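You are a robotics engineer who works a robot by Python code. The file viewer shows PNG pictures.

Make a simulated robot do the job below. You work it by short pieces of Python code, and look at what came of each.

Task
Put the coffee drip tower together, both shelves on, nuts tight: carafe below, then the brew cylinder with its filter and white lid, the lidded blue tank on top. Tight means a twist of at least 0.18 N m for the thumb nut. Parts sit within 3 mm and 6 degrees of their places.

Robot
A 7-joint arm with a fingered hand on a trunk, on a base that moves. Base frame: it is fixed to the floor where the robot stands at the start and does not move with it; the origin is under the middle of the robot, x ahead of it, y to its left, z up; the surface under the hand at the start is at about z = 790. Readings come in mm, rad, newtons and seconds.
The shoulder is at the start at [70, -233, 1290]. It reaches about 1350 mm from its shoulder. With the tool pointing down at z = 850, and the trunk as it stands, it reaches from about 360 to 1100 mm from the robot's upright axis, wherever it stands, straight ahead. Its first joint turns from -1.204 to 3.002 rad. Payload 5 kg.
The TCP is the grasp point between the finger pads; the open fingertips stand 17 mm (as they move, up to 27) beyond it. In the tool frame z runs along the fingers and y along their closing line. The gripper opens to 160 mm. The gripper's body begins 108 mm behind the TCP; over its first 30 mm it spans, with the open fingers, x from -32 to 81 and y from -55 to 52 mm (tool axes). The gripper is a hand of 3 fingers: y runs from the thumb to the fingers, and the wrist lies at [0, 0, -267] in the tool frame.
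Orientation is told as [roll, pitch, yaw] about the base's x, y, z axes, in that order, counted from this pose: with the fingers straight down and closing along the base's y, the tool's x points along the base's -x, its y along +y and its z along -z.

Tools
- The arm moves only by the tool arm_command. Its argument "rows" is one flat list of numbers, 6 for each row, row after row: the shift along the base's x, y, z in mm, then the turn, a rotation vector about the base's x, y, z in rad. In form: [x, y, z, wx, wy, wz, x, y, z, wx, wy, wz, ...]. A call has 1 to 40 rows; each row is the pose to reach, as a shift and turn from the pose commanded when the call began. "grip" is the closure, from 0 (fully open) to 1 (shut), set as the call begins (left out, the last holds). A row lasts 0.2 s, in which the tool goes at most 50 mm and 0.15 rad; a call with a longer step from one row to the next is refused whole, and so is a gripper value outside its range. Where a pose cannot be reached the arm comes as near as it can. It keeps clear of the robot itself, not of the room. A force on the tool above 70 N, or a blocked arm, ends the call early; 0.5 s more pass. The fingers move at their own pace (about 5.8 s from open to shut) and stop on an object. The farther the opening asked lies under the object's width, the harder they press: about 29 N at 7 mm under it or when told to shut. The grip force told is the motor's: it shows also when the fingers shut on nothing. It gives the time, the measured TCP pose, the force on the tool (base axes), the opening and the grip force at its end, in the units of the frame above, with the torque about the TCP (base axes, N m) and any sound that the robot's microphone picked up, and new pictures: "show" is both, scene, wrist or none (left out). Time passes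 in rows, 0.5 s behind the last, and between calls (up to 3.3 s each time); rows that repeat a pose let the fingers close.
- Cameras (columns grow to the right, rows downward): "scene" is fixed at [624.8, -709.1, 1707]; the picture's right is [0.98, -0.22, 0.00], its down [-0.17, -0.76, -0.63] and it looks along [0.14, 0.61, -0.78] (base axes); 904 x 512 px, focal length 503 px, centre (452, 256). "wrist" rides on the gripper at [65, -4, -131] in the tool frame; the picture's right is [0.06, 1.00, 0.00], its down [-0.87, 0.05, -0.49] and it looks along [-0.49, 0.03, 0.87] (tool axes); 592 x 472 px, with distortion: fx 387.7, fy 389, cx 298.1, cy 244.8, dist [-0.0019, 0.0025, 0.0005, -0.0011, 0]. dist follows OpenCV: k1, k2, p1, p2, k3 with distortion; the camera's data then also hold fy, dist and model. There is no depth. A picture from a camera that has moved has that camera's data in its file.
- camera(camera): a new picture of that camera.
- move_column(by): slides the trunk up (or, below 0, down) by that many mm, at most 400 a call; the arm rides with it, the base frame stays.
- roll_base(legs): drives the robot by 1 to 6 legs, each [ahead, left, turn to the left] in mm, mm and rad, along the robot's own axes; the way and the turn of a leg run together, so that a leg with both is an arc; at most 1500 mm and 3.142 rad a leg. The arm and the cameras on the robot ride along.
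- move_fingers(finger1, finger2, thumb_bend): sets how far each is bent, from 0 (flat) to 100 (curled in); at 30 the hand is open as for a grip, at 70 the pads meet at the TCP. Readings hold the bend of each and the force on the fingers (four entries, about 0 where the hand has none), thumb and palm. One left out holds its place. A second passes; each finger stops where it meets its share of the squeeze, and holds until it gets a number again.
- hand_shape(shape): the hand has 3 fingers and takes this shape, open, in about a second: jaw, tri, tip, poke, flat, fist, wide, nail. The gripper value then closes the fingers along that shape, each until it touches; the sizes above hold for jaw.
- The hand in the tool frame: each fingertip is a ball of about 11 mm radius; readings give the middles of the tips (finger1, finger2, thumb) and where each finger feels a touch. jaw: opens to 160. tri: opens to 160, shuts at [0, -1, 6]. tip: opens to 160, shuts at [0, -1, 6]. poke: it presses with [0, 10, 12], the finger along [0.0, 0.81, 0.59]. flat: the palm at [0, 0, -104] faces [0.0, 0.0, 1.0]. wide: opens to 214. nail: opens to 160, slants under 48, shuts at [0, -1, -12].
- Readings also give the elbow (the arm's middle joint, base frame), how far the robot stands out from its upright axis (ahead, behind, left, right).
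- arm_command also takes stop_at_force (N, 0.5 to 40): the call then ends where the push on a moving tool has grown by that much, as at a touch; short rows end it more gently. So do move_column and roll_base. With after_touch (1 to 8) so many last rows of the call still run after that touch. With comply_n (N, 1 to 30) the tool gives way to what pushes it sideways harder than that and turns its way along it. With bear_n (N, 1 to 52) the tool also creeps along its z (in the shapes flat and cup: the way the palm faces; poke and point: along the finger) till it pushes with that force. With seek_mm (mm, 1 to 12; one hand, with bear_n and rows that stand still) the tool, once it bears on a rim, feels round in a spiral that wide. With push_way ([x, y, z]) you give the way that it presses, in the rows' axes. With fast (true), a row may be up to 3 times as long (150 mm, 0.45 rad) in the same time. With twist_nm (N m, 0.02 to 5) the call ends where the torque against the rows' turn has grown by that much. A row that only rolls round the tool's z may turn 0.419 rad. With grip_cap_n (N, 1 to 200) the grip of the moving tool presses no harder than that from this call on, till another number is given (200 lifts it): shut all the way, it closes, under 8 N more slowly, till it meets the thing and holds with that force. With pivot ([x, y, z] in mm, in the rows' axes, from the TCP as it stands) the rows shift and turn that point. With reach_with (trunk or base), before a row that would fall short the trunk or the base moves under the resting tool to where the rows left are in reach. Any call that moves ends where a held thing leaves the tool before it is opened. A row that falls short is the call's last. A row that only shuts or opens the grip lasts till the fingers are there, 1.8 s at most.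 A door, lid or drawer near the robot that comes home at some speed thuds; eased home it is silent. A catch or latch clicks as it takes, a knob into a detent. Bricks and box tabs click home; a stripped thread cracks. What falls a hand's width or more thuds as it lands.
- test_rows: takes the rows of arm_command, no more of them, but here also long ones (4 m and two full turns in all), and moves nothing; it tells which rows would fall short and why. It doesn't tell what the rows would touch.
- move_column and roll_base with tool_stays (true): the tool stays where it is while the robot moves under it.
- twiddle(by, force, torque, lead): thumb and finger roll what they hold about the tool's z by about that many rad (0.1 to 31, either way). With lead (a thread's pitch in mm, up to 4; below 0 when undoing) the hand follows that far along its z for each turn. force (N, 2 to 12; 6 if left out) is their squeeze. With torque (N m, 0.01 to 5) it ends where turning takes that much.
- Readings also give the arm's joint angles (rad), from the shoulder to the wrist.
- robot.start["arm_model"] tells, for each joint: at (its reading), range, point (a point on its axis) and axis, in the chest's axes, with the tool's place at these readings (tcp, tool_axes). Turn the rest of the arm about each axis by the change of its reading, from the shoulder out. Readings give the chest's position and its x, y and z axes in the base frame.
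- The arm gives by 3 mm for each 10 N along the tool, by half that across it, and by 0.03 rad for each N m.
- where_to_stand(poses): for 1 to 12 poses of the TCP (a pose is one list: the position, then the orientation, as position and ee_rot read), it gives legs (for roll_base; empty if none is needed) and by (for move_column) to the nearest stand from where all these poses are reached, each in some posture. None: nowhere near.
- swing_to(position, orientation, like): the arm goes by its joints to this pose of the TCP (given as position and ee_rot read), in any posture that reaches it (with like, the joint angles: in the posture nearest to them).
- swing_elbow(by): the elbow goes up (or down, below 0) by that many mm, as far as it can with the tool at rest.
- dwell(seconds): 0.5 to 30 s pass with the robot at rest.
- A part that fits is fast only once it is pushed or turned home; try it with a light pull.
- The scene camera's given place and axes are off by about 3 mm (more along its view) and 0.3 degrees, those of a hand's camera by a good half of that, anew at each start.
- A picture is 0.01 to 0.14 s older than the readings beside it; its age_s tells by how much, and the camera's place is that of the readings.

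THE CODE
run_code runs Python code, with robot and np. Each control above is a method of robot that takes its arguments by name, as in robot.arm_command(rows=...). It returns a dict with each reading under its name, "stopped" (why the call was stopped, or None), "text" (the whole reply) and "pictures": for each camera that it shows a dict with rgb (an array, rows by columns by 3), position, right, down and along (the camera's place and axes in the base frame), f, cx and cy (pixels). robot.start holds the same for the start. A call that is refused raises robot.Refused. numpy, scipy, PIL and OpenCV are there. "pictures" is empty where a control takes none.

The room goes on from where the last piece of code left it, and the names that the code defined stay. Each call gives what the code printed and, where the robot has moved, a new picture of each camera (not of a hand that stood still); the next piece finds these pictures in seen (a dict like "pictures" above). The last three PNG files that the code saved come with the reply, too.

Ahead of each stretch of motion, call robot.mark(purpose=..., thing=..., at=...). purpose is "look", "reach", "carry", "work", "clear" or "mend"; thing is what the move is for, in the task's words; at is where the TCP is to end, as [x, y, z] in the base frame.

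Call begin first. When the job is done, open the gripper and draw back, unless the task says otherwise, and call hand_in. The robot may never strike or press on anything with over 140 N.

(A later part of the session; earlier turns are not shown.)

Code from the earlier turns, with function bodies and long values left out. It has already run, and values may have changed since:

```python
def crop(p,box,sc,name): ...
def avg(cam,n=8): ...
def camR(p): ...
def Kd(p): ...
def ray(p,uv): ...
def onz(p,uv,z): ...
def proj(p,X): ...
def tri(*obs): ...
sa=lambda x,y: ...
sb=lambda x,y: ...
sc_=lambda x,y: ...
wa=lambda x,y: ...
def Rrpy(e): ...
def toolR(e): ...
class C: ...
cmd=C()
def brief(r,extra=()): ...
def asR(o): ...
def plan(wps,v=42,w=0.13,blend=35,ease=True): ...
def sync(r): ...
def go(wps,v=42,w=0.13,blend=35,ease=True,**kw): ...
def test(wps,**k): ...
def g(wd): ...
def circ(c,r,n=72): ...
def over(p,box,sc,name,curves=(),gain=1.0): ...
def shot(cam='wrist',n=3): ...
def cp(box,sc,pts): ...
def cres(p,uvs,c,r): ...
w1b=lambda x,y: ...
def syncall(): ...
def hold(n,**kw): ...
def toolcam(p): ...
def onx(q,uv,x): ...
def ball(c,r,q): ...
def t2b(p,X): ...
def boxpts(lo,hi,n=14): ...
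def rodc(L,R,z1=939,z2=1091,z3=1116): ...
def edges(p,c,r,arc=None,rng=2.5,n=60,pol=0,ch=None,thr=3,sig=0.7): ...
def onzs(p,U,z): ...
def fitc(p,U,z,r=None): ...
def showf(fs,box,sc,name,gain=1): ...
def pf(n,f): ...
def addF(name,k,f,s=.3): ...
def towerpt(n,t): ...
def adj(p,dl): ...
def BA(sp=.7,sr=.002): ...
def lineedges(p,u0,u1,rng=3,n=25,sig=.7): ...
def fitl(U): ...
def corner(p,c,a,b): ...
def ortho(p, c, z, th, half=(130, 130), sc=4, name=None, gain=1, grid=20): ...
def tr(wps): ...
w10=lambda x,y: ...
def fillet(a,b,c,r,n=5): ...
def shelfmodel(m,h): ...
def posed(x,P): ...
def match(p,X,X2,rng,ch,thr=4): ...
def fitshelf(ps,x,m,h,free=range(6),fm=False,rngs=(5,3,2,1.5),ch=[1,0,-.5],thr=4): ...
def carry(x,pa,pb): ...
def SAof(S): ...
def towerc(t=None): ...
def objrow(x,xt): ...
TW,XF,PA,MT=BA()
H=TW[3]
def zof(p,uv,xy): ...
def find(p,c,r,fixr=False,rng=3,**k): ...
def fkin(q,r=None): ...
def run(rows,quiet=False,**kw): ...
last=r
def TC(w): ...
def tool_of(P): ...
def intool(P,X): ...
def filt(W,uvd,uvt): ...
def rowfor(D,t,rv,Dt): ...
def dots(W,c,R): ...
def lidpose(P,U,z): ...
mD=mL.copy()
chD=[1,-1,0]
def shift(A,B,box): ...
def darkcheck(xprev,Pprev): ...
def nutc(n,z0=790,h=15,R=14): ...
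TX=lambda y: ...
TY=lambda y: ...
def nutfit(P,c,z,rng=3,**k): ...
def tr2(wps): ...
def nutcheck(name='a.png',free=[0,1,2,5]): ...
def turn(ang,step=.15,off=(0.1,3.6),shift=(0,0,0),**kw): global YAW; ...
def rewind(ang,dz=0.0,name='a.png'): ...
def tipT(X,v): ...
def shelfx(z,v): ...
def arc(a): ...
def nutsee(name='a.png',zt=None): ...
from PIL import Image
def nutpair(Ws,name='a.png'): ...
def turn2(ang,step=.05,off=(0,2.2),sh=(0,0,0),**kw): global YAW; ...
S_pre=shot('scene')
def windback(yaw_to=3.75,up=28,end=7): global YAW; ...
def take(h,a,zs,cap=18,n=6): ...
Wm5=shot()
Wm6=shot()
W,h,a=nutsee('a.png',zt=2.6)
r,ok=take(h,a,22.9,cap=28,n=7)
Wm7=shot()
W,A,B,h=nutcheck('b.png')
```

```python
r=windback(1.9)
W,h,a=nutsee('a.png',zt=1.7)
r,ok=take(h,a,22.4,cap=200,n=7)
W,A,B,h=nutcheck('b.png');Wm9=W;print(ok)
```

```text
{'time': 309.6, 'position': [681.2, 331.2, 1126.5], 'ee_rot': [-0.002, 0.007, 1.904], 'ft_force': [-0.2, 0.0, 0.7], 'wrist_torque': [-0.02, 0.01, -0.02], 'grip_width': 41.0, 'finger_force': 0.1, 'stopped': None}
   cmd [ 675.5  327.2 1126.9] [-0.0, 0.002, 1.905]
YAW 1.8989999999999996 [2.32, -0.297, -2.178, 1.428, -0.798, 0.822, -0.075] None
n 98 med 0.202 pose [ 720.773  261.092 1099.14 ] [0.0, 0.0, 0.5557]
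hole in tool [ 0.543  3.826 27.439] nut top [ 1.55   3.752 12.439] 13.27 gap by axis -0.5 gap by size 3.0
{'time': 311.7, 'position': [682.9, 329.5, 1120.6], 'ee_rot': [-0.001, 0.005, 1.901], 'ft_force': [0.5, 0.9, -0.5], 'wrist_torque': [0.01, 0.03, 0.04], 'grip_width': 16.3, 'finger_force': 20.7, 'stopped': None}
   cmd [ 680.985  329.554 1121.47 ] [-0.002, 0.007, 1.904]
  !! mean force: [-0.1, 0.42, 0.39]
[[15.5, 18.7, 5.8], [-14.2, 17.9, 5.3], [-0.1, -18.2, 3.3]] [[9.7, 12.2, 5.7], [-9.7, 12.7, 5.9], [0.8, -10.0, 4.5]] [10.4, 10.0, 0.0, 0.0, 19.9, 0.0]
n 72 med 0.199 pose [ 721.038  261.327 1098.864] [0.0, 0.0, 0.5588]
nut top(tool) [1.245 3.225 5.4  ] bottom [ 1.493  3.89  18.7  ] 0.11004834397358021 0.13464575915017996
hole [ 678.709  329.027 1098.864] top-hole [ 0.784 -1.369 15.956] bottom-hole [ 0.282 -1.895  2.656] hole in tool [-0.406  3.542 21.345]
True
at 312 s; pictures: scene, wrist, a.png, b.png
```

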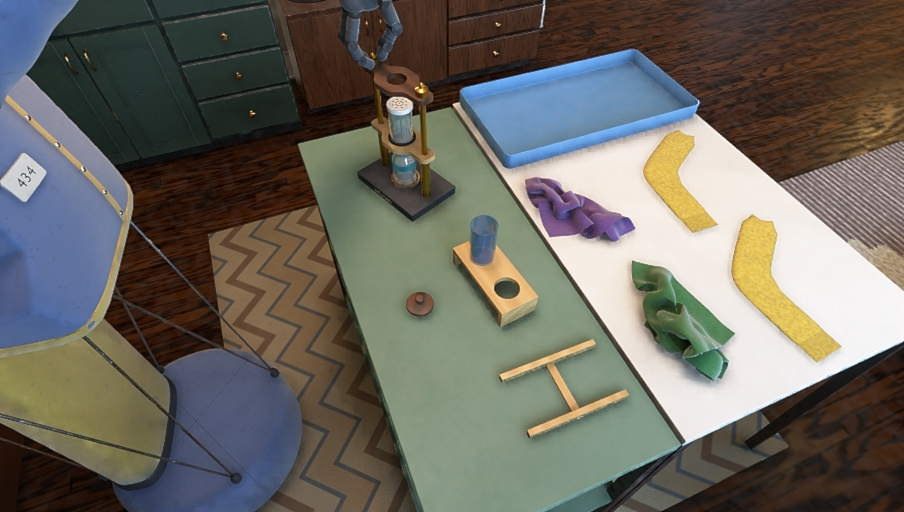

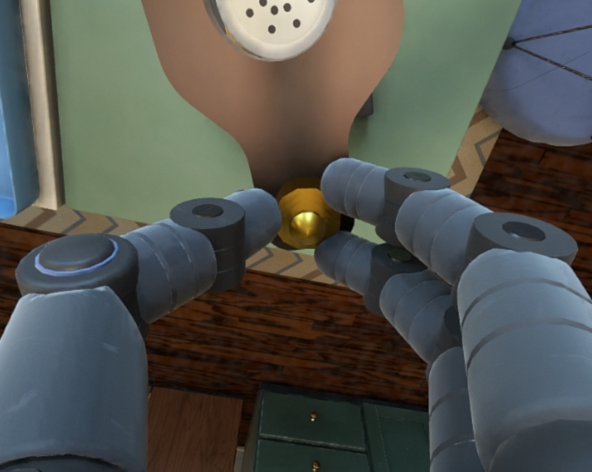

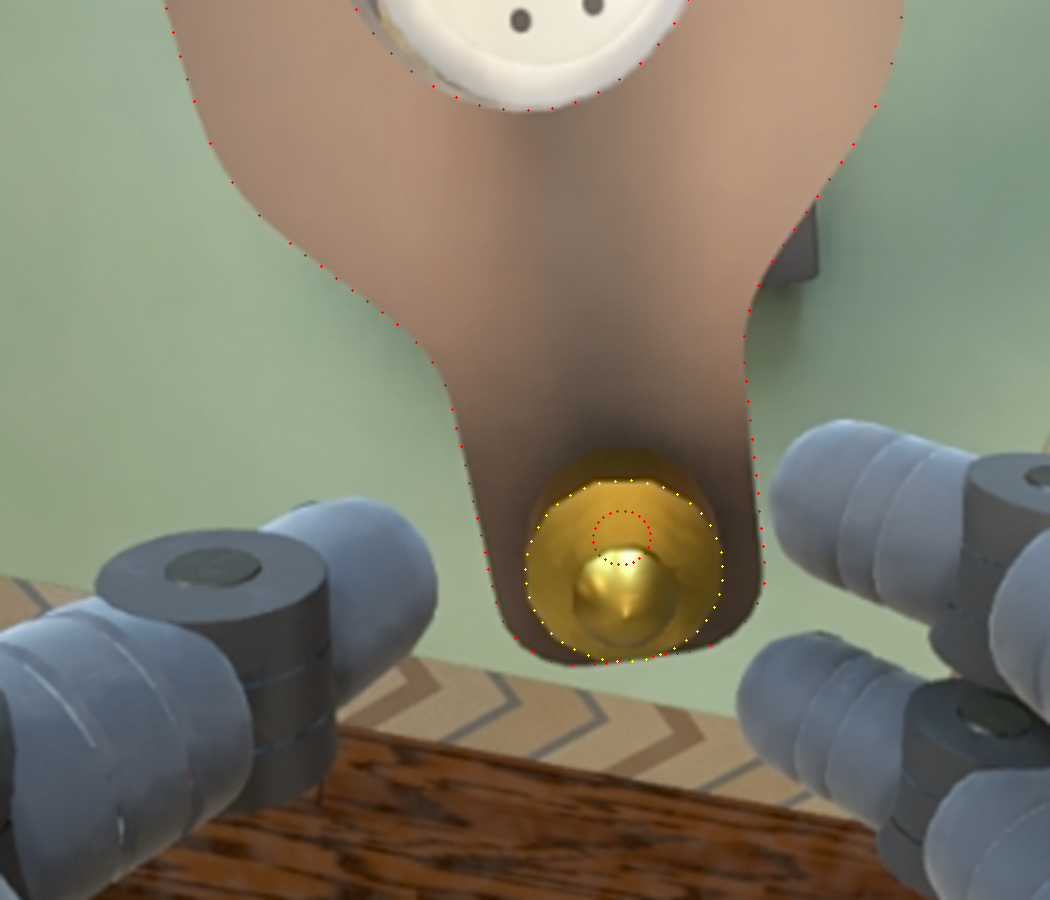

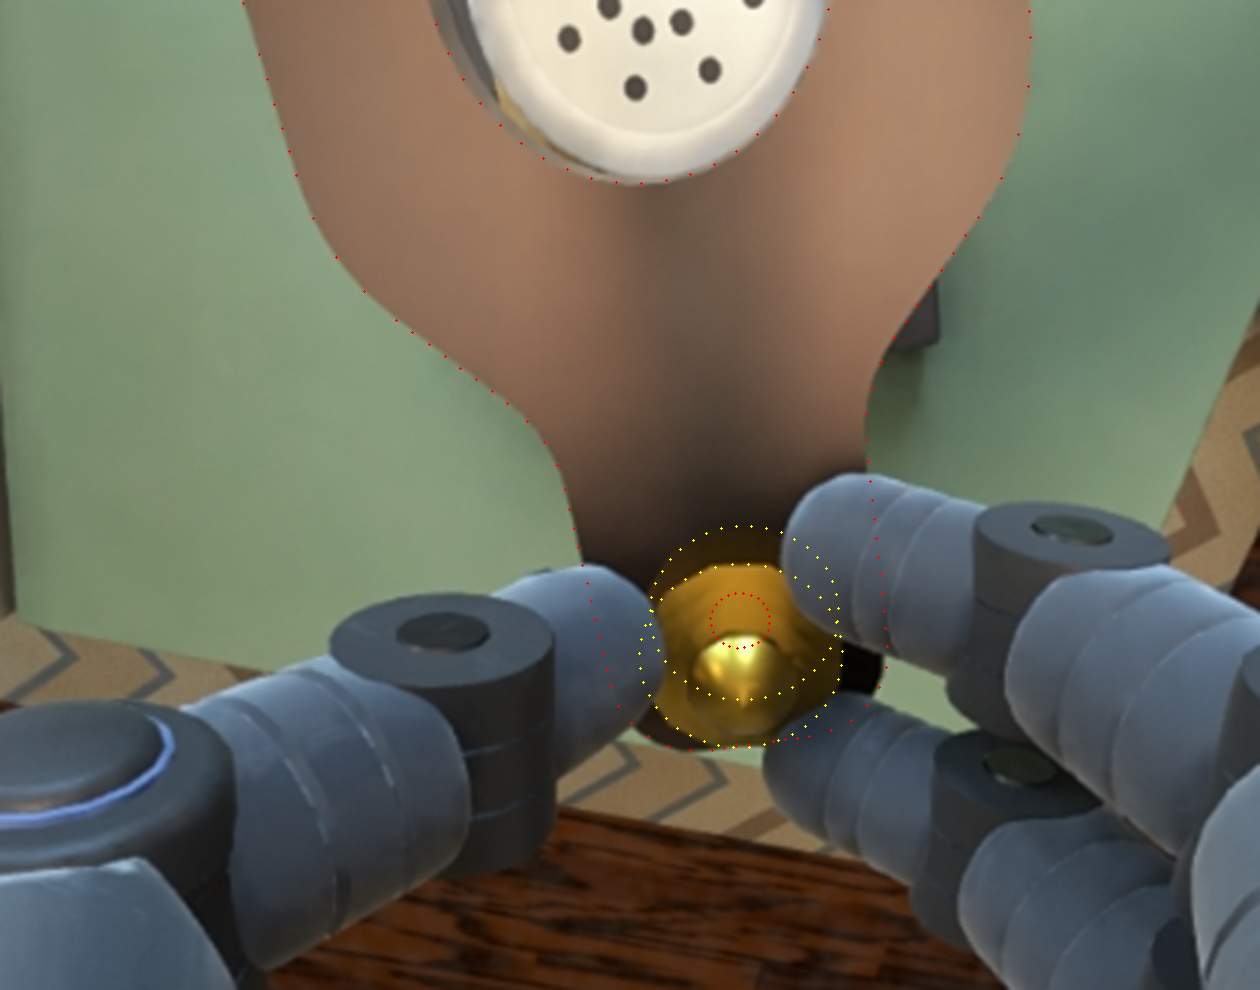

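```python
r=turn(-3.0,step=.1,off=(0.2,3.1),bear_n=1.5,twist_nm=0.27)
S=shot('scene');print(shift(S_pre,S,(355,150,460,222)))
W,A,B,h=nutcheck('a.png');nutpair([Wm9,W],'b.png');Wm10=W
```

```text
{'time': 313.5, 'position': [683.4, 327.2, 1120.2], 'ee_rot': [-0.005, 0.001, 1.411], 'ft_force': [1.7, 2.6, 0.5], 'wrist_torque': [-0.02, 0.03, 0.21], 'grip_width': 15.7, 'finger_force': 28.9, 'stopped': 'stopped in row 6: the torque grew by the amount asked; the commanded pose is now the measured one'}
   cmd [ 683.4  327.2 1120.2] [-0.005, 0.001, 1.411]
turned -0.49 yaw 1.409 dz -0.4 nut axis [ 680.3  327.5 1120.2] [2.222, -0.251, -2.049, 1.407, -1.014, 0.724, 0.298]
[[15.6, 17.0, 5.9], [-15.3, 17.3, 5.6], [-0.1, -18.2, 3.3]] [[10.5, 12.7, 6.3], [-9.3, 12.8, 6.3], [1.5, -9.7, 4.2]] [23.3, 13.6, 0.0, 0.0, 29.4, 0.0]
(array([-0.01,  0.03], dtype=float32), 0.997)
n 82 med 0.25 pose [ 721.483  260.526 1098.526] [0.0, 0.0, 0.5583]
nut top(tool) [0.928 1.782 5.4  ] bottom [ 1.28   2.378 18.7  ] 0.11600645465024684 0.1629009113828772
hole [ 679.188  328.248 1098.526] top-hole [ 1.878 -1.239 15.766] bottom-hole [ 1.307 -1.527  2.463] hole in tool [-0.023  3.928 21.151]
at 314 s; pictures: scene, wrist, a.png, b.png
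```

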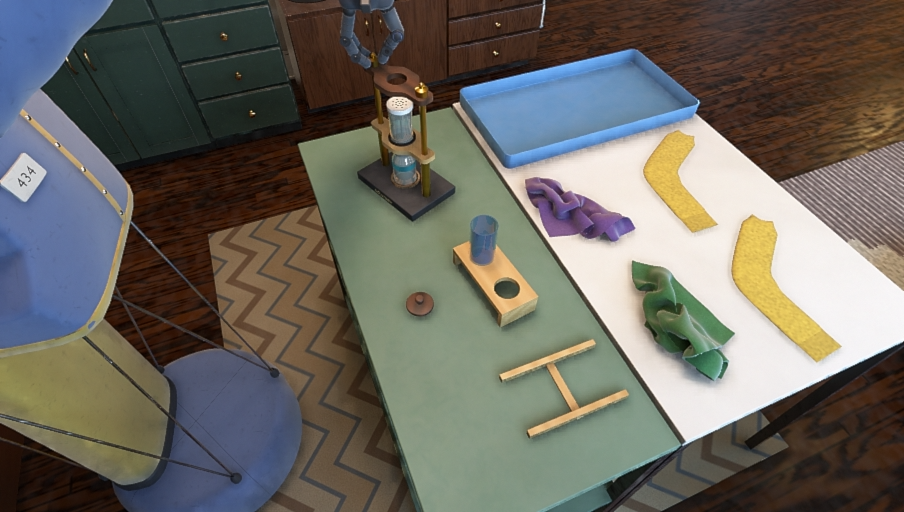

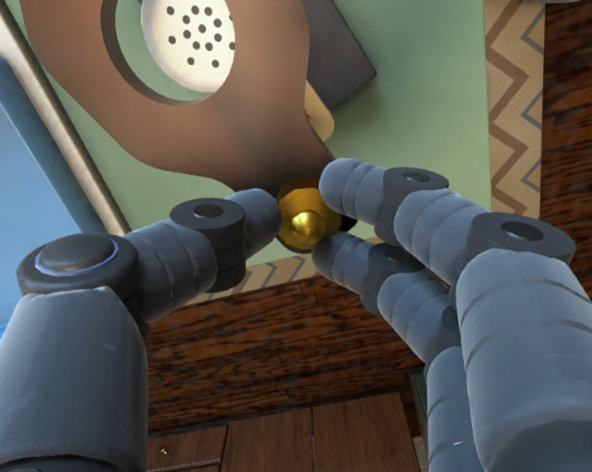

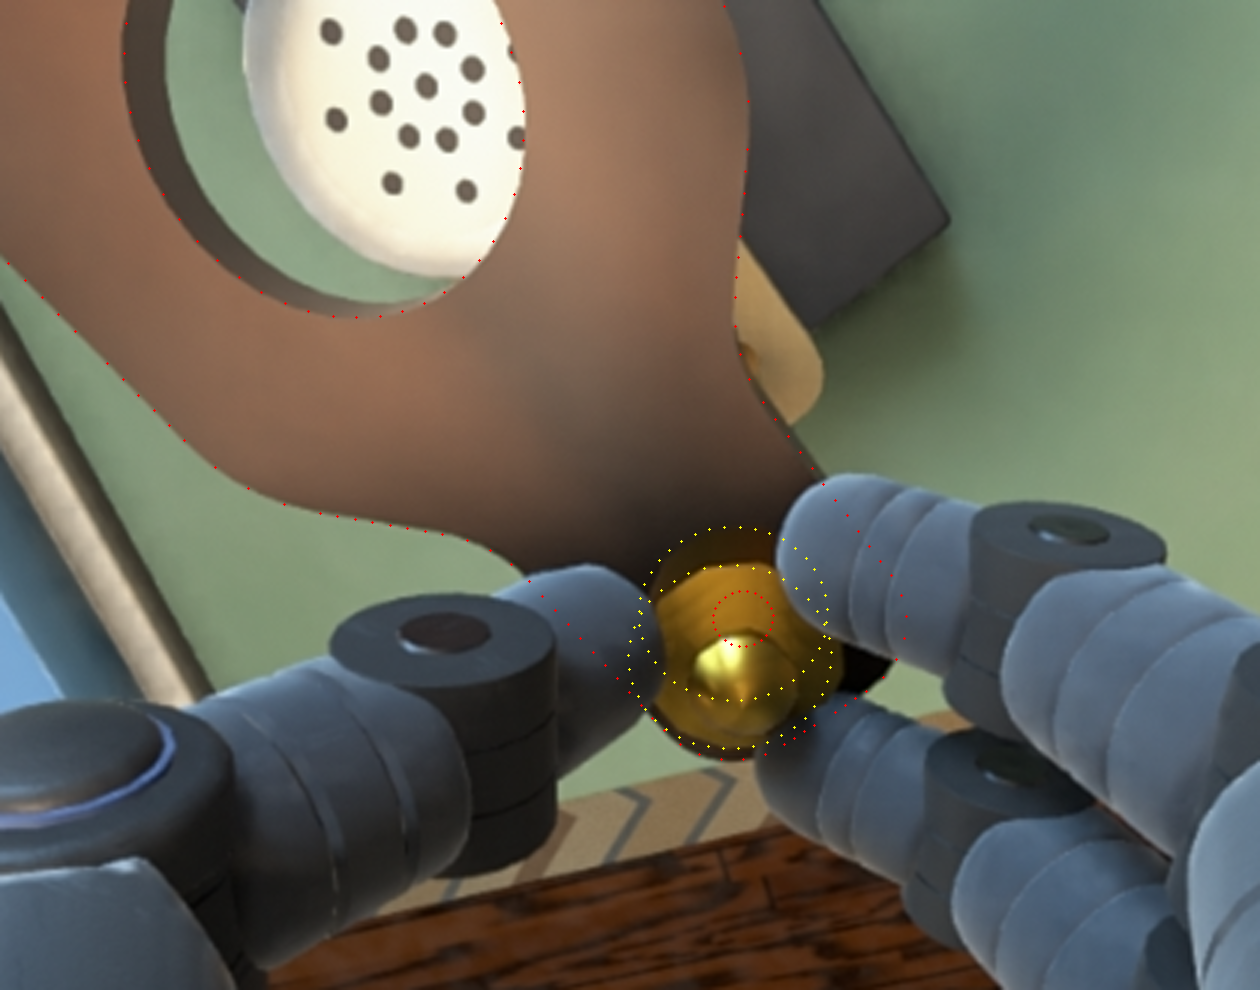

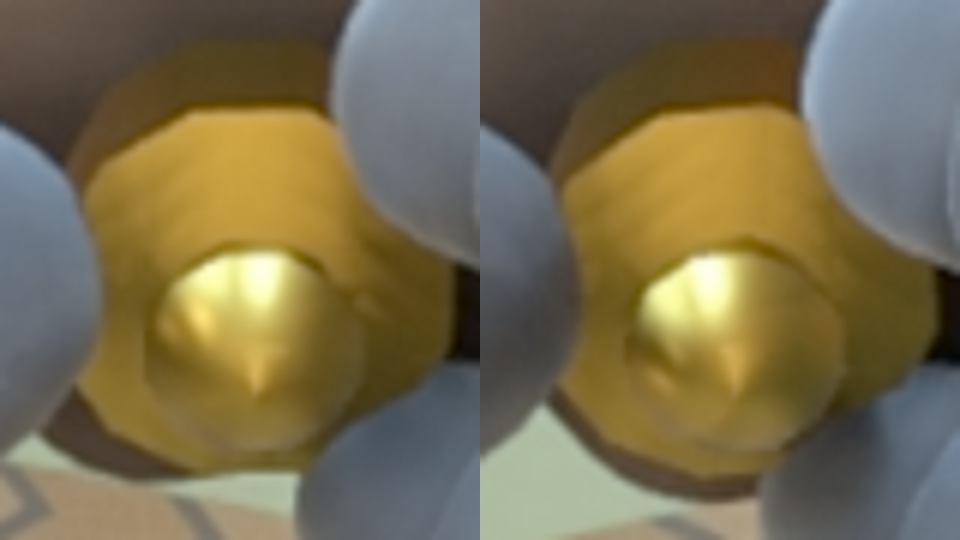

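```python
r=turn2(-0.2,step=.04,off=(0.2,3.1),sh=(0.3,0.4,0),twist_nm=0.13)
W=shot();Wm11=W;nutpair([Wm9,Wm10,Wm11])
S=shot('scene');print(shift(S_pre,S,(355,150,460,222)))
```

```text
{'time': 315.8, 'position': [683.0, 327.9, 1119.9], 'ee_rot': [-0.008, 0.001, 1.269], 'ft_force': [2.0, -1.3, 0.4], 'wrist_torque': [-0.03, 0.07, 0.33], 'grip_width': 15.7, 'finger_force': 29.1, 'stopped': 'stopped in row 5: the torque grew by the amount asked; the commanded pose is now the measured one'}
   cmd [ 683.   327.9 1119.9] [-0.008, 0.001, 1.269]
turned -0.142 YAW 1.267 [2.204, -0.246, -2.026, 1.398, -1.056, 0.71, 0.417]
[[15.6, 17.0, 5.9], [-15.3, 17.3, 5.6], [-0.1, -18.2, 3.3]] [[9.4, 12.9, 5.8], [-9.3, 13.3, 5.7], [0.6, -10.2, 4.2]] [26.2, 13.2, 0.1, 0.0, 29.6, 0.0]
(array([-0.01,  0.04], dtype=float32), 0.997)
at 316 s; pictures: scene, wrist, a.png
```

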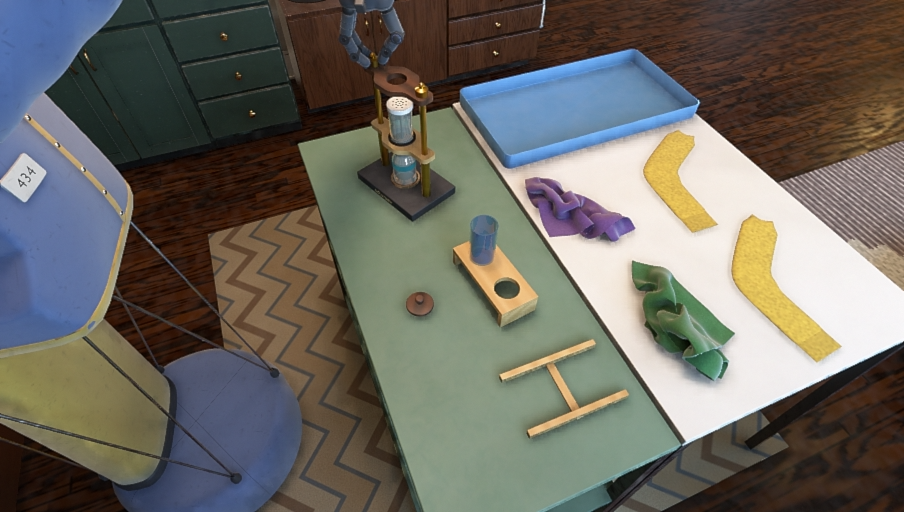

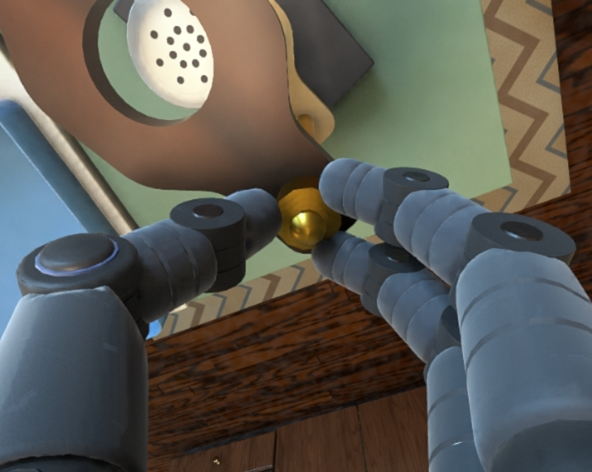

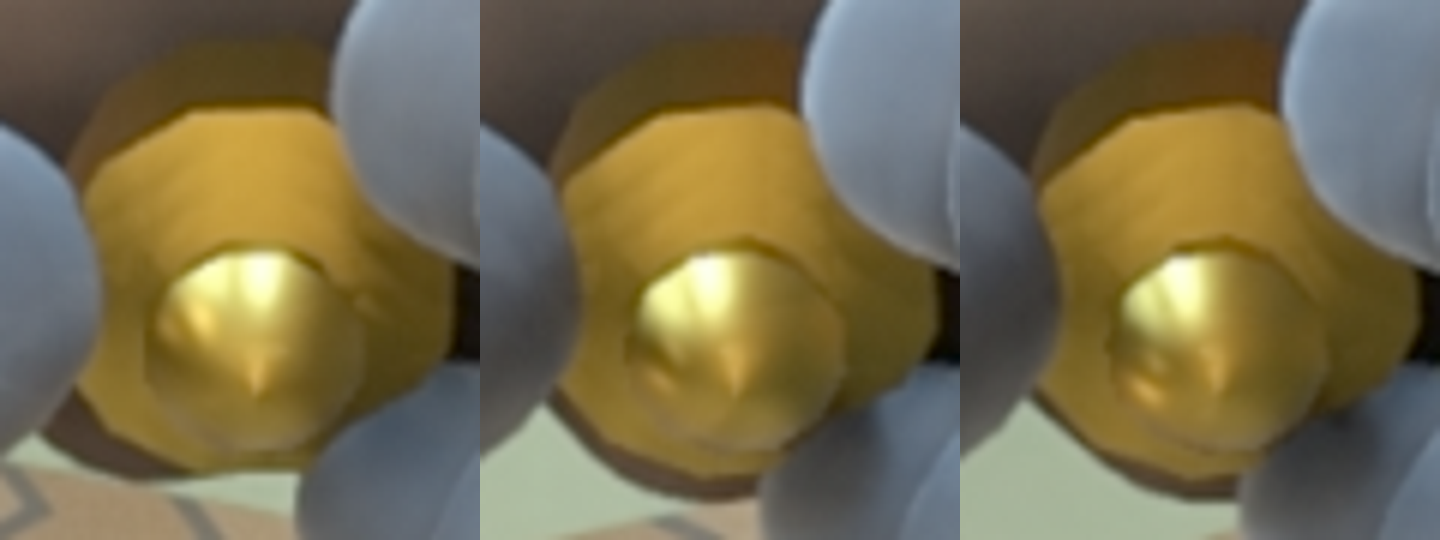

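```python
syncall();p=cmd.p.copy();yw=1.27;cK=np.array([843.3,-49.7])
tg=np.r_[cK-1.7*TY(yw)[:2],985]
wps=[([p[0],p[1],1208],yw),([790,80,1195],yw),([tg[0],tg[1],1050],yw),(tg,yw)]
rows=plan(wps,v=38,blend=38);rows=np.r_[[[0,0,.5,0,0,0],[0,0,2,0,0,0],[0,0,6,0,0,0]],rows];print(rows[:8,:3].round(0).tolist())
print(tr([(tg,yw),([tg[0],tg[1],916],yw),([tg[0],tg[1],1100],yw),([810,30,1270],yw),([721,260,1290],yw),([721,260,1176],yw)]))
t_=robot.test_rows(rows=[float(v) for v in rows.ravel()])['text'];assert t_.startswith('every'),t_
robot.mark(purpose='reach',thing='blue tank',at=[float(tg[0]),float(tg[1]),916.])
r=run(rows,grip=g(76),grip_cap_n=16);YAW=yw
W=shot();P=adj(W,MT);S=shot('scene');Wk1=W;Pk1=P;Sk1=S
over(P,(170,70,440,340),4,'a.png',[circ([*cK,941],28.6,60),circ([*cK,839.3],28.6,60)])
Image.fromarray(S['rgb']).crop((340,40,480,230)).resize((700,950),Image.BICUBIC).save('s.png')
```

```text
[[0.0, 0.0, 0.0], [0.0, 0.0, 2.0], [0.0, 0.0, 6.0], [0.0, 0.0, 15.0], [0.0, 0.0, 45.0], [4.0, -10.0, 79.0], [18.0, -42.0, 86.0], [33.0, -77.0, 84.0]]
every row is in reach
fingertips at the last pose, as now bent (base frame): [[700.0, 251.0, 1170.0], [709.0, 279.0, 1169.0], [738.0, 254.0, 1171.0]]
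None
{'time': 322.2, 'position': [845.0, -48.7, 984.9], 'ee_rot': [0.001, 0.0, 1.259], 'ft_force': [0.0, 0.6, -0.3], 'wrist_torque': [0.02, 0.0, 0.01], 'grip_width': 76.0, 'finger_force': 0.1, 'stopped': None}
   cmd [844.924 -50.204 985.   ] [0.0, 0.0, 1.27]
at 322 s; pictures: scene, wrist, a.png, s.png
```

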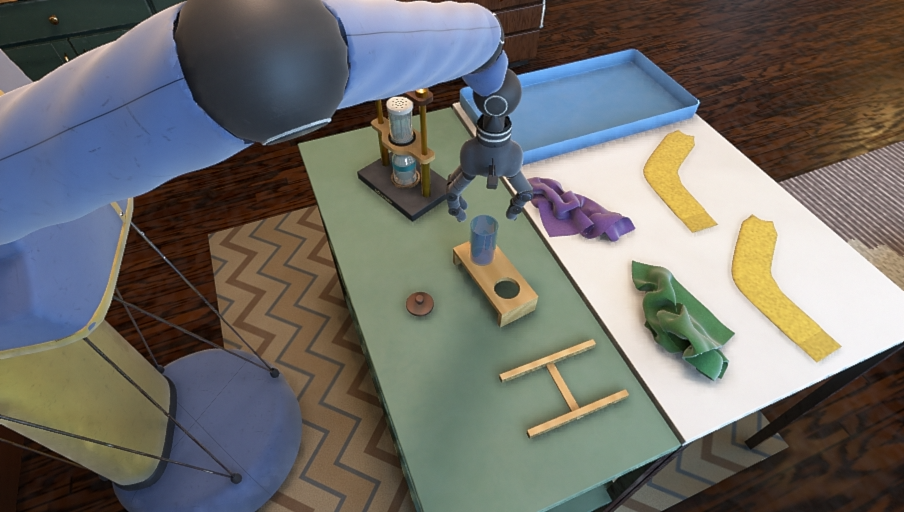

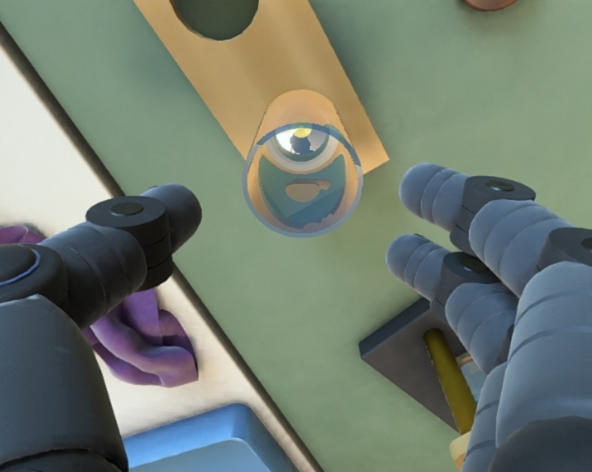

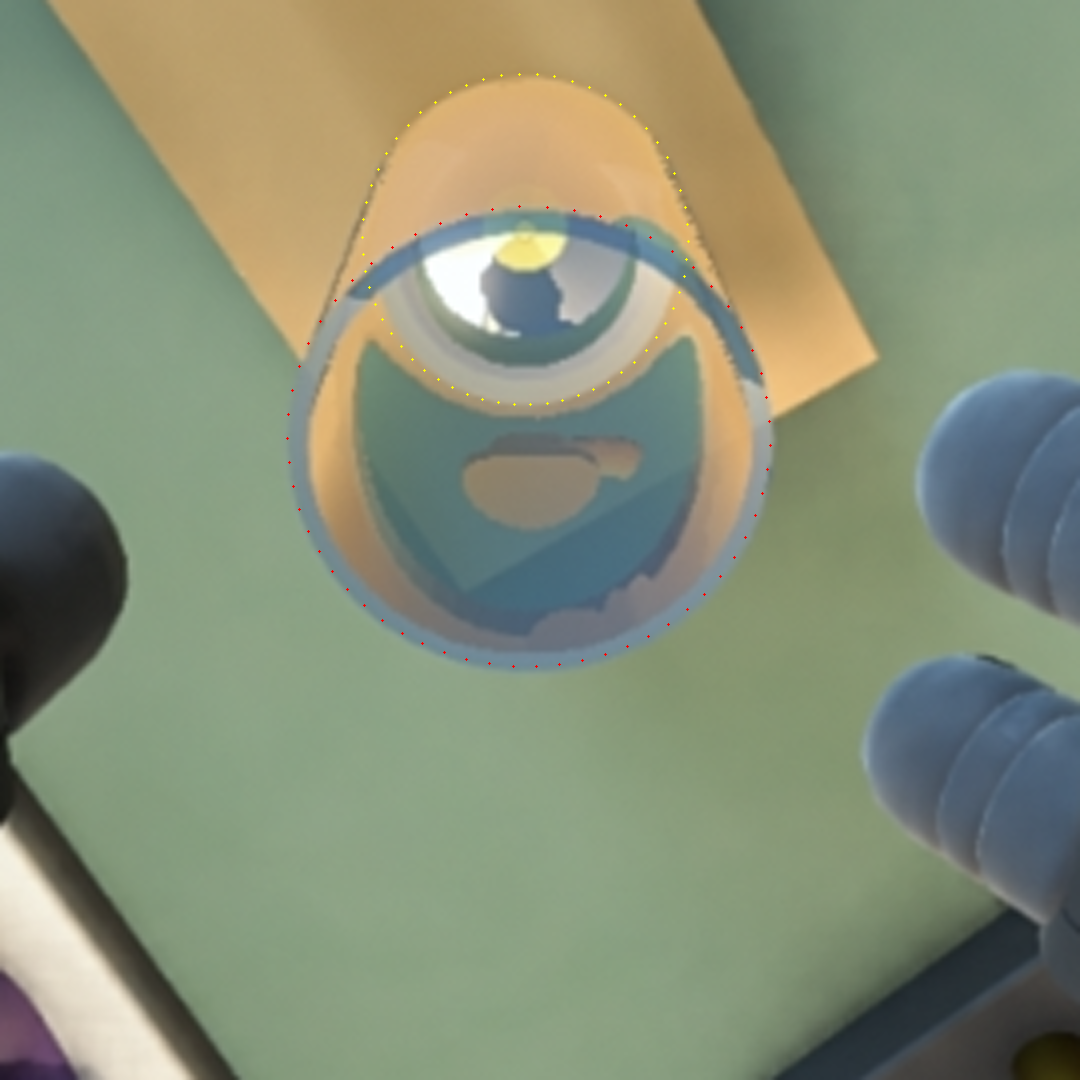

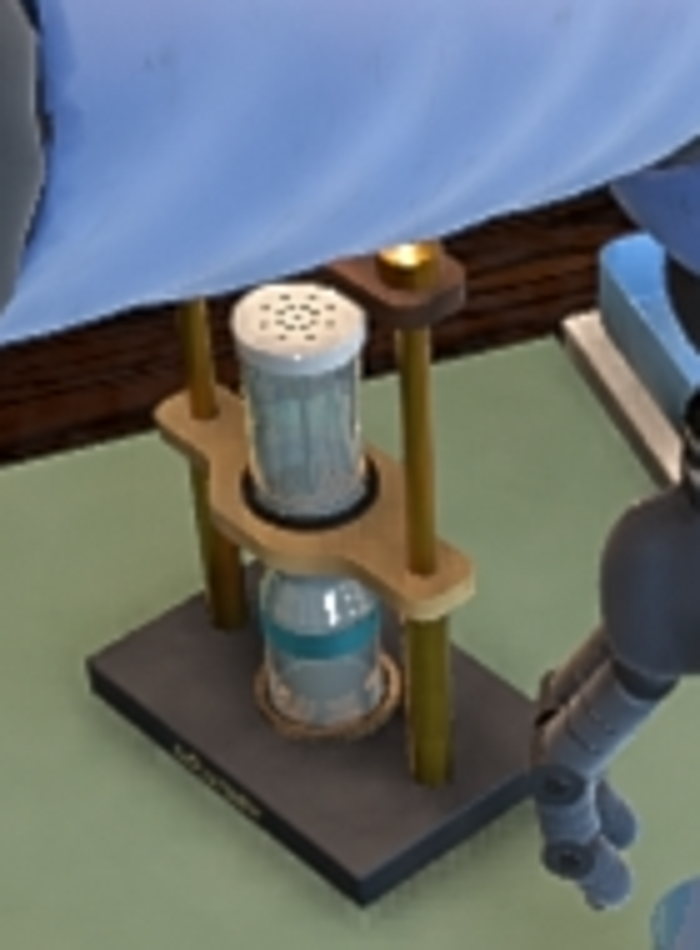

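```python
chB=[-1,-1,2]
f=find(P,[*cK,941],28.6,rng=2.5,pol=-1,ch=[0,-1,1],thr=1.5);pf('rim',f);print(intool(P,f['c']))
syncall();tg=np.r_[f['c'][:2]-1.8*TY(yw)[:2],916]
t,Rt=tool_of(P);off_=np.array(last['position'])-t;print(off_);tg[:2]+=off_[:2]
r=go([(tg,yw)],v=22)
W=shot();q=TC(W);P=adj(W,MT);Wk2=W
a=find(q,[0,1.8,-25],28.6,rng=6,pol=-1,ch=[0,-1,1],thr=1.5);pf('rim in tool',a)
over(q,(150,70,460,400),3,'a.png',[circ(a['c'],a['r'],60),circ([*a['c'][:2],77],28.6,60)])
```

```text
rim [843.254 -49.142 941.   ] 28.79 0.05 60
[ 0.789  1.845 44.433]
[-0.208  0.244 -0.535]
{'time': 323.6, 'position': [845.0, -49.9, 915.4], 'ee_rot': [0.0, 0.0, 1.266], 'ft_force': [0.0, -0.4, -0.2], 'wrist_torque': [0.02, 0.02, -0.03], 'grip_width': 76.0, 'finger_force': 0.0, 'stopped': None}
   cmd [844.766 -49.432 916.   ] [0.0, 0.0, 1.27]
rim in tool [ -0.082   1.353 -25.   ] 28.7 0.04 60
at 324 s; pictures: scene, wrist, a.png
```

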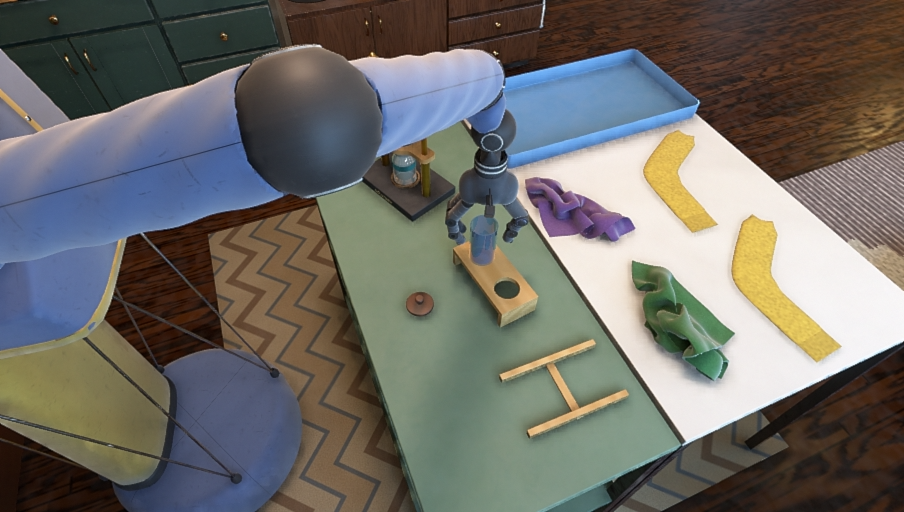

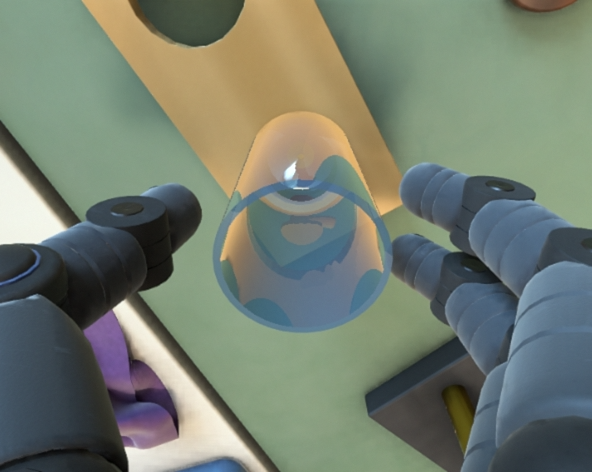

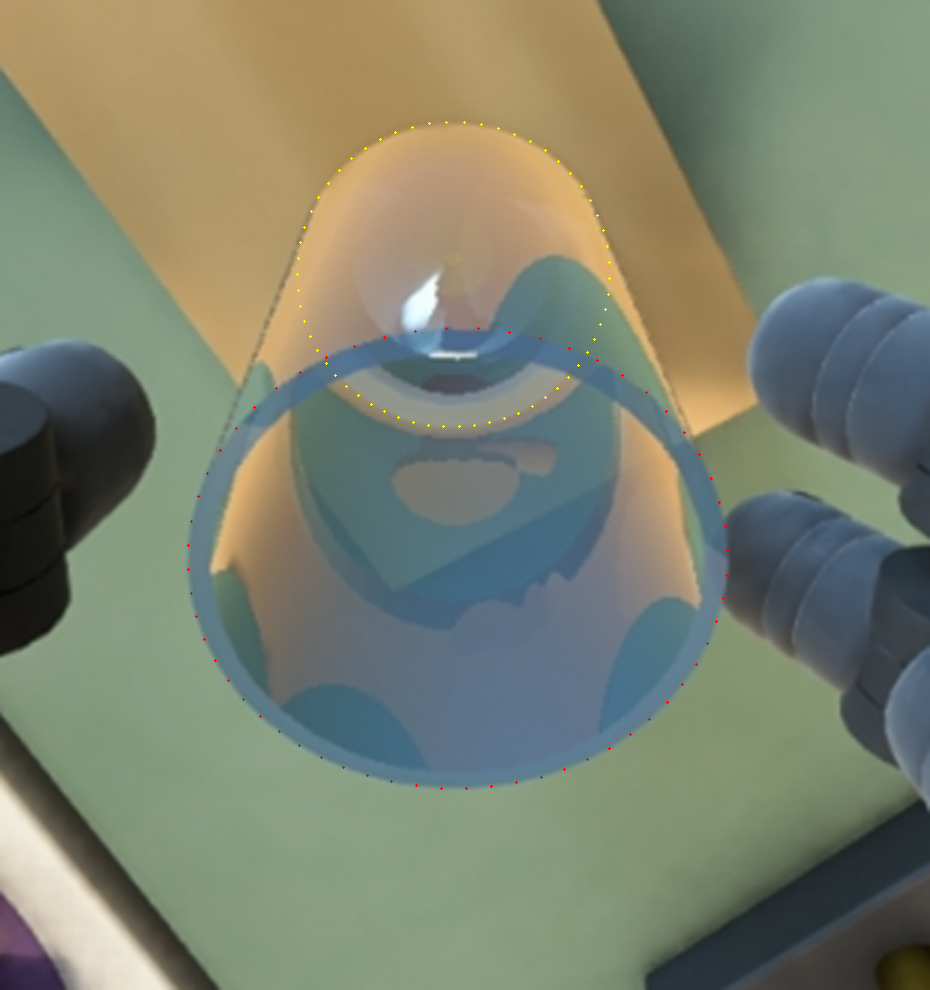

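```python
r=hold(1,grip=g(40),grip_cap_n=16);print(r['fingertips'],r.get('touch'),r['finger forces'])
assert 48<r['grip_width']<60 and r.get('touch')
robot.mark(purpose='carry',thing='blue tank',at=[722.,260.,1176.])
r=run([[0,0,z,0,0,0] for z in (3,9,19,34,52,68,78)])
W=shot();q=TC(W);P=adj(W,MT);Wk3=W;S=shot('scene',5);Sk3=S
a=find(q,[0,1.8,-25],28.6,rng=6,pol=-1,ch=[0,-1,1],thr=1.5);pf('rim in tool',a)
over(q,(150,70,460,400),3,'a.png',[circ(a['c'],a['r'],60),circ([*a['c'][:2],77],28.6,60)])
Image.fromarray(S['rgb']).crop((440,160,550,290)).resize((880,1040),Image.BICUBIC).save('s.png')
```

```text
{'time': 324.8, 'position': [845.0, -50.0, 915.4], 'ee_rot': [0.0, -0.002, 1.266], 'ft_force': [1.4, 0.5, 0.3], 'wrist_torque': [0.03, 0.02, 0.04], 'grip_width': 50.5, 'finger_force': 16.0, 'stopped': None}
   cmd [844.766 -49.432 916.   ] [0.0, 0.0, 1.27]
  !! mean force: [0.19, -0.06, 0.2]
[[15.1, 34.3, 6.2], [-14.9, 36.1, 6.4], [-0.2, -35.2, 4.3]] [[11.4, 27.9, 5.4], [-11.8, 27.6, 5.5], [-0.2, -26.5, 4.2]] [6.6, 7.1, 0.0, 0.1, 13.8, 0.0]
{'time': 326.6, 'position': [844.3, -52.3, 992.7], 'ee_rot': [0.0, -0.002, 1.266], 'ft_force': [0.2, 0.4, -1.1], 'wrist_torque': [0.03, 0.06, -0.01], 'grip_width': 50.6, 'finger_force': 15.8, 'stopped': None}
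   cmd [844.766 -49.432 994.   ] [0.0, 0.0, 1.27]
rim in tool [ -0.492   2.307 -25.   ] 28.71 0.06 55
at 327 s; pictures: scene, wrist, a.png, s.png
```

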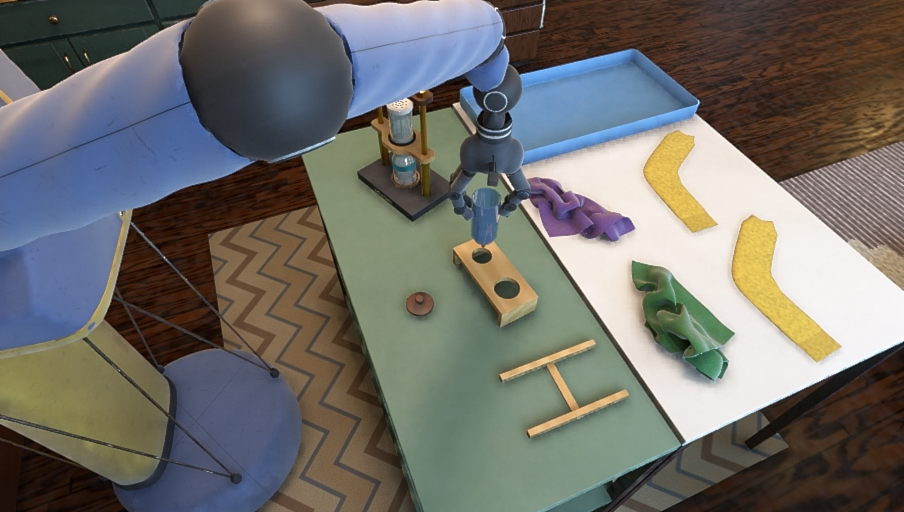

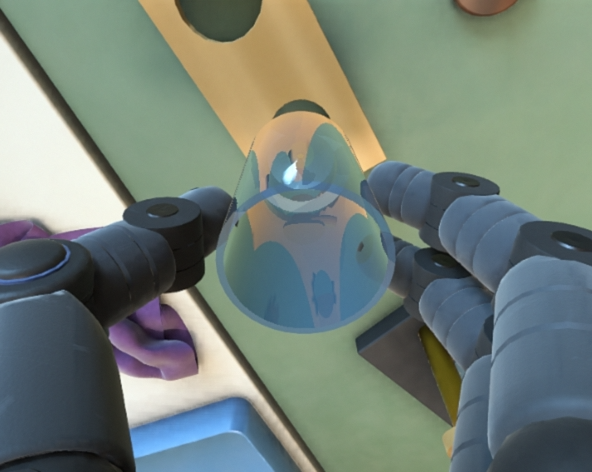

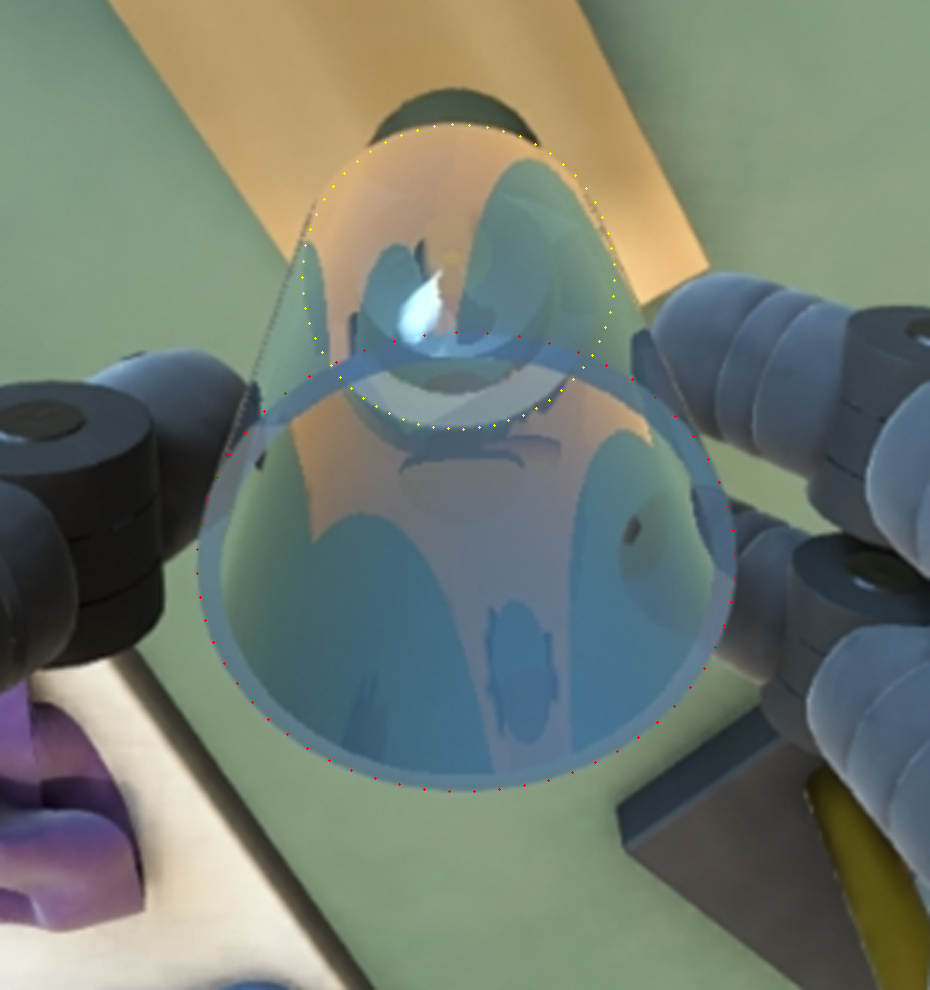

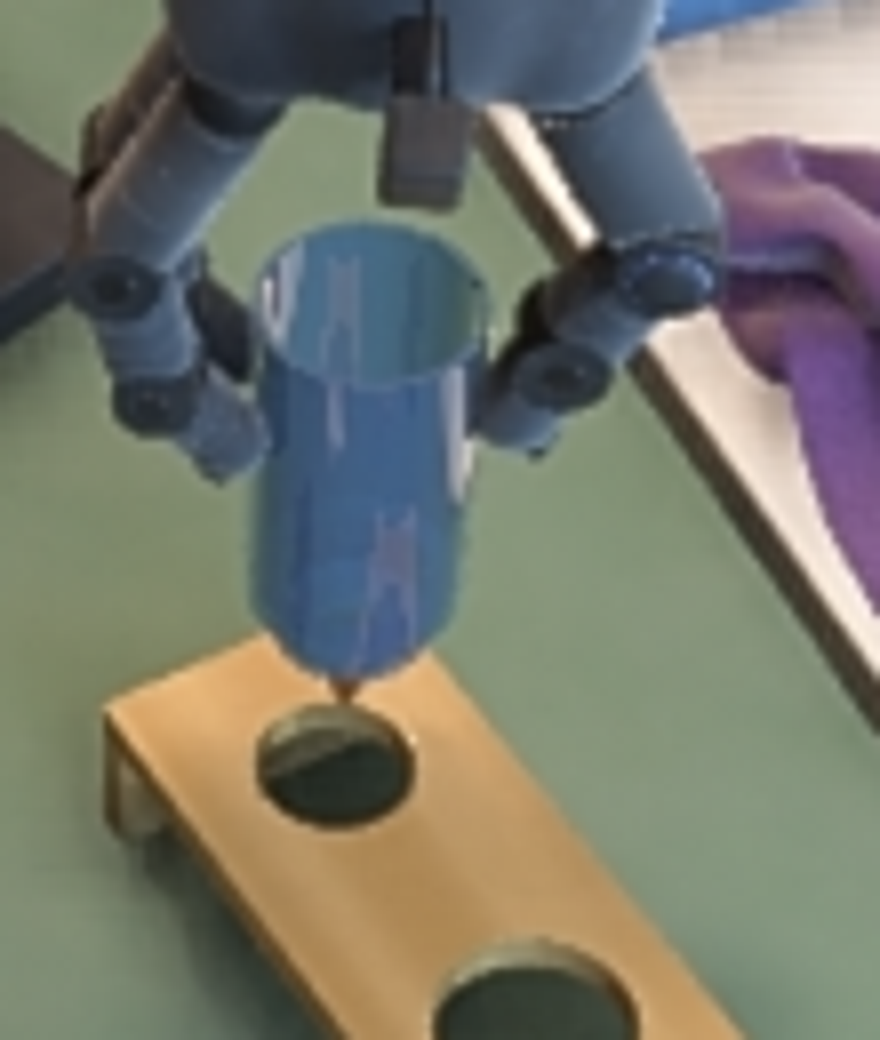

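```python
PS=SAof(S);t,Rt=tool_of(P)
print([(z,proj(PS,np.array([t+Rt@[0,1.3,z]]))[0].round(1)) for z in (110,115,120,125)])
syncall();p=cmd.p.copy();cT=np.array([721.0,260.6])
tg=np.r_[cT-1.3*TY(yw)[:2],1228]
wps=[([p[0]-8,p[1]+25,1200],yw),([790,85,1290],yw),([tg[0],tg[1],1290],yw),(tg,yw)]
rows=plan(wps,v=36,blend=45);print((rows[:,:3]+p).round(0).tolist())
t_=robot.test_rows(rows=[float(v) for v in rows.ravel()])['text'];assert t_.startswith('every'),t_
r=run(rows)
def tankcheck(name='a.png'):
    W=shot();P=adj(W,MT);q=TC(W);t,Rt=tool_of(P)
    x,_=fitshelf([P],[*cT,1099,0,0,0.552],mD,H,free=[0,1,2,5],ch=chD,thr=2,rngs=(6,4,3,2,1.5))
    a=find(q,[0,2,-25],28.7,rng=4,pol=-1,ch=[0,-1,1],thr=1.5);pf('rim in tool',a)
    h=(posed(x,[0,0,0])-t)@Rt;print('hole in tool',h)
    over(q,(130,20,480,370),3,name,[(posed(x,shelfmodel(mD,H)[0])-t)@Rt,np.r_[circ(a['c'],a['r'],60),circ([0,1.35,77],28.6,60)]])
    return W,h,a
Wk4,h,a=tankcheck()
```

```text
[(110, array([482.8, 243.4])), (115, array([482.7, 244.9])), (120, array([482.5, 246.4])), (125, array([482.4, 247.9]))]
[[844.0, -51.0, 1006.0], [843.0, -47.0, 1033.0], [841.0, -43.0, 1067.0], [840.0, -39.0, 1101.0], [839.0, -35.0, 1135.0], [837.0, -30.0, 1169.0], [832.0, -18.0, 1200.0], [823.0, 4.0, 1225.0], [813.0, 29.0, 1245.0], [802.0, 55.0, 1266.0], [791.0, 83.0, 1282.0], [779.0, 114.0, 1289.0], [767.0, 146.0, 1290.0], [754.0, 177.0, 1290.0], [742.0, 209.0, 1290.0], [730.0, 241.0, 1287.0], [722.0, 260.0, 1262.0], [722.0, 260.0, 1239.0], [722.0, 260.0, 1228.0]]
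{'time': 331.6, 'position': [721.7, 260.4, 1228.8], 'ee_rot': [0.0, 0.004, 1.276], 'ft_force': [0.1, -0.1, -1.6], 'wrist_torque': [0.01, 0.01, -0.01], 'grip_width': 50.1, 'finger_force': 16.0, 'stopped': None}
   cmd [ 722.242  260.215 1228.   ] [0.0, 0.0, 1.27]
n 132 med 0.198 pose [ 720.876  260.845 1099.43 ] [0.0, 0.0, 0.5549]
rim in tool [ -0.627   2.318 -25.   ] 28.82 0.07 54
hole in tool [  0.886   0.927 130.656]
at 332 s; pictures: scene, wrist, a.png
```

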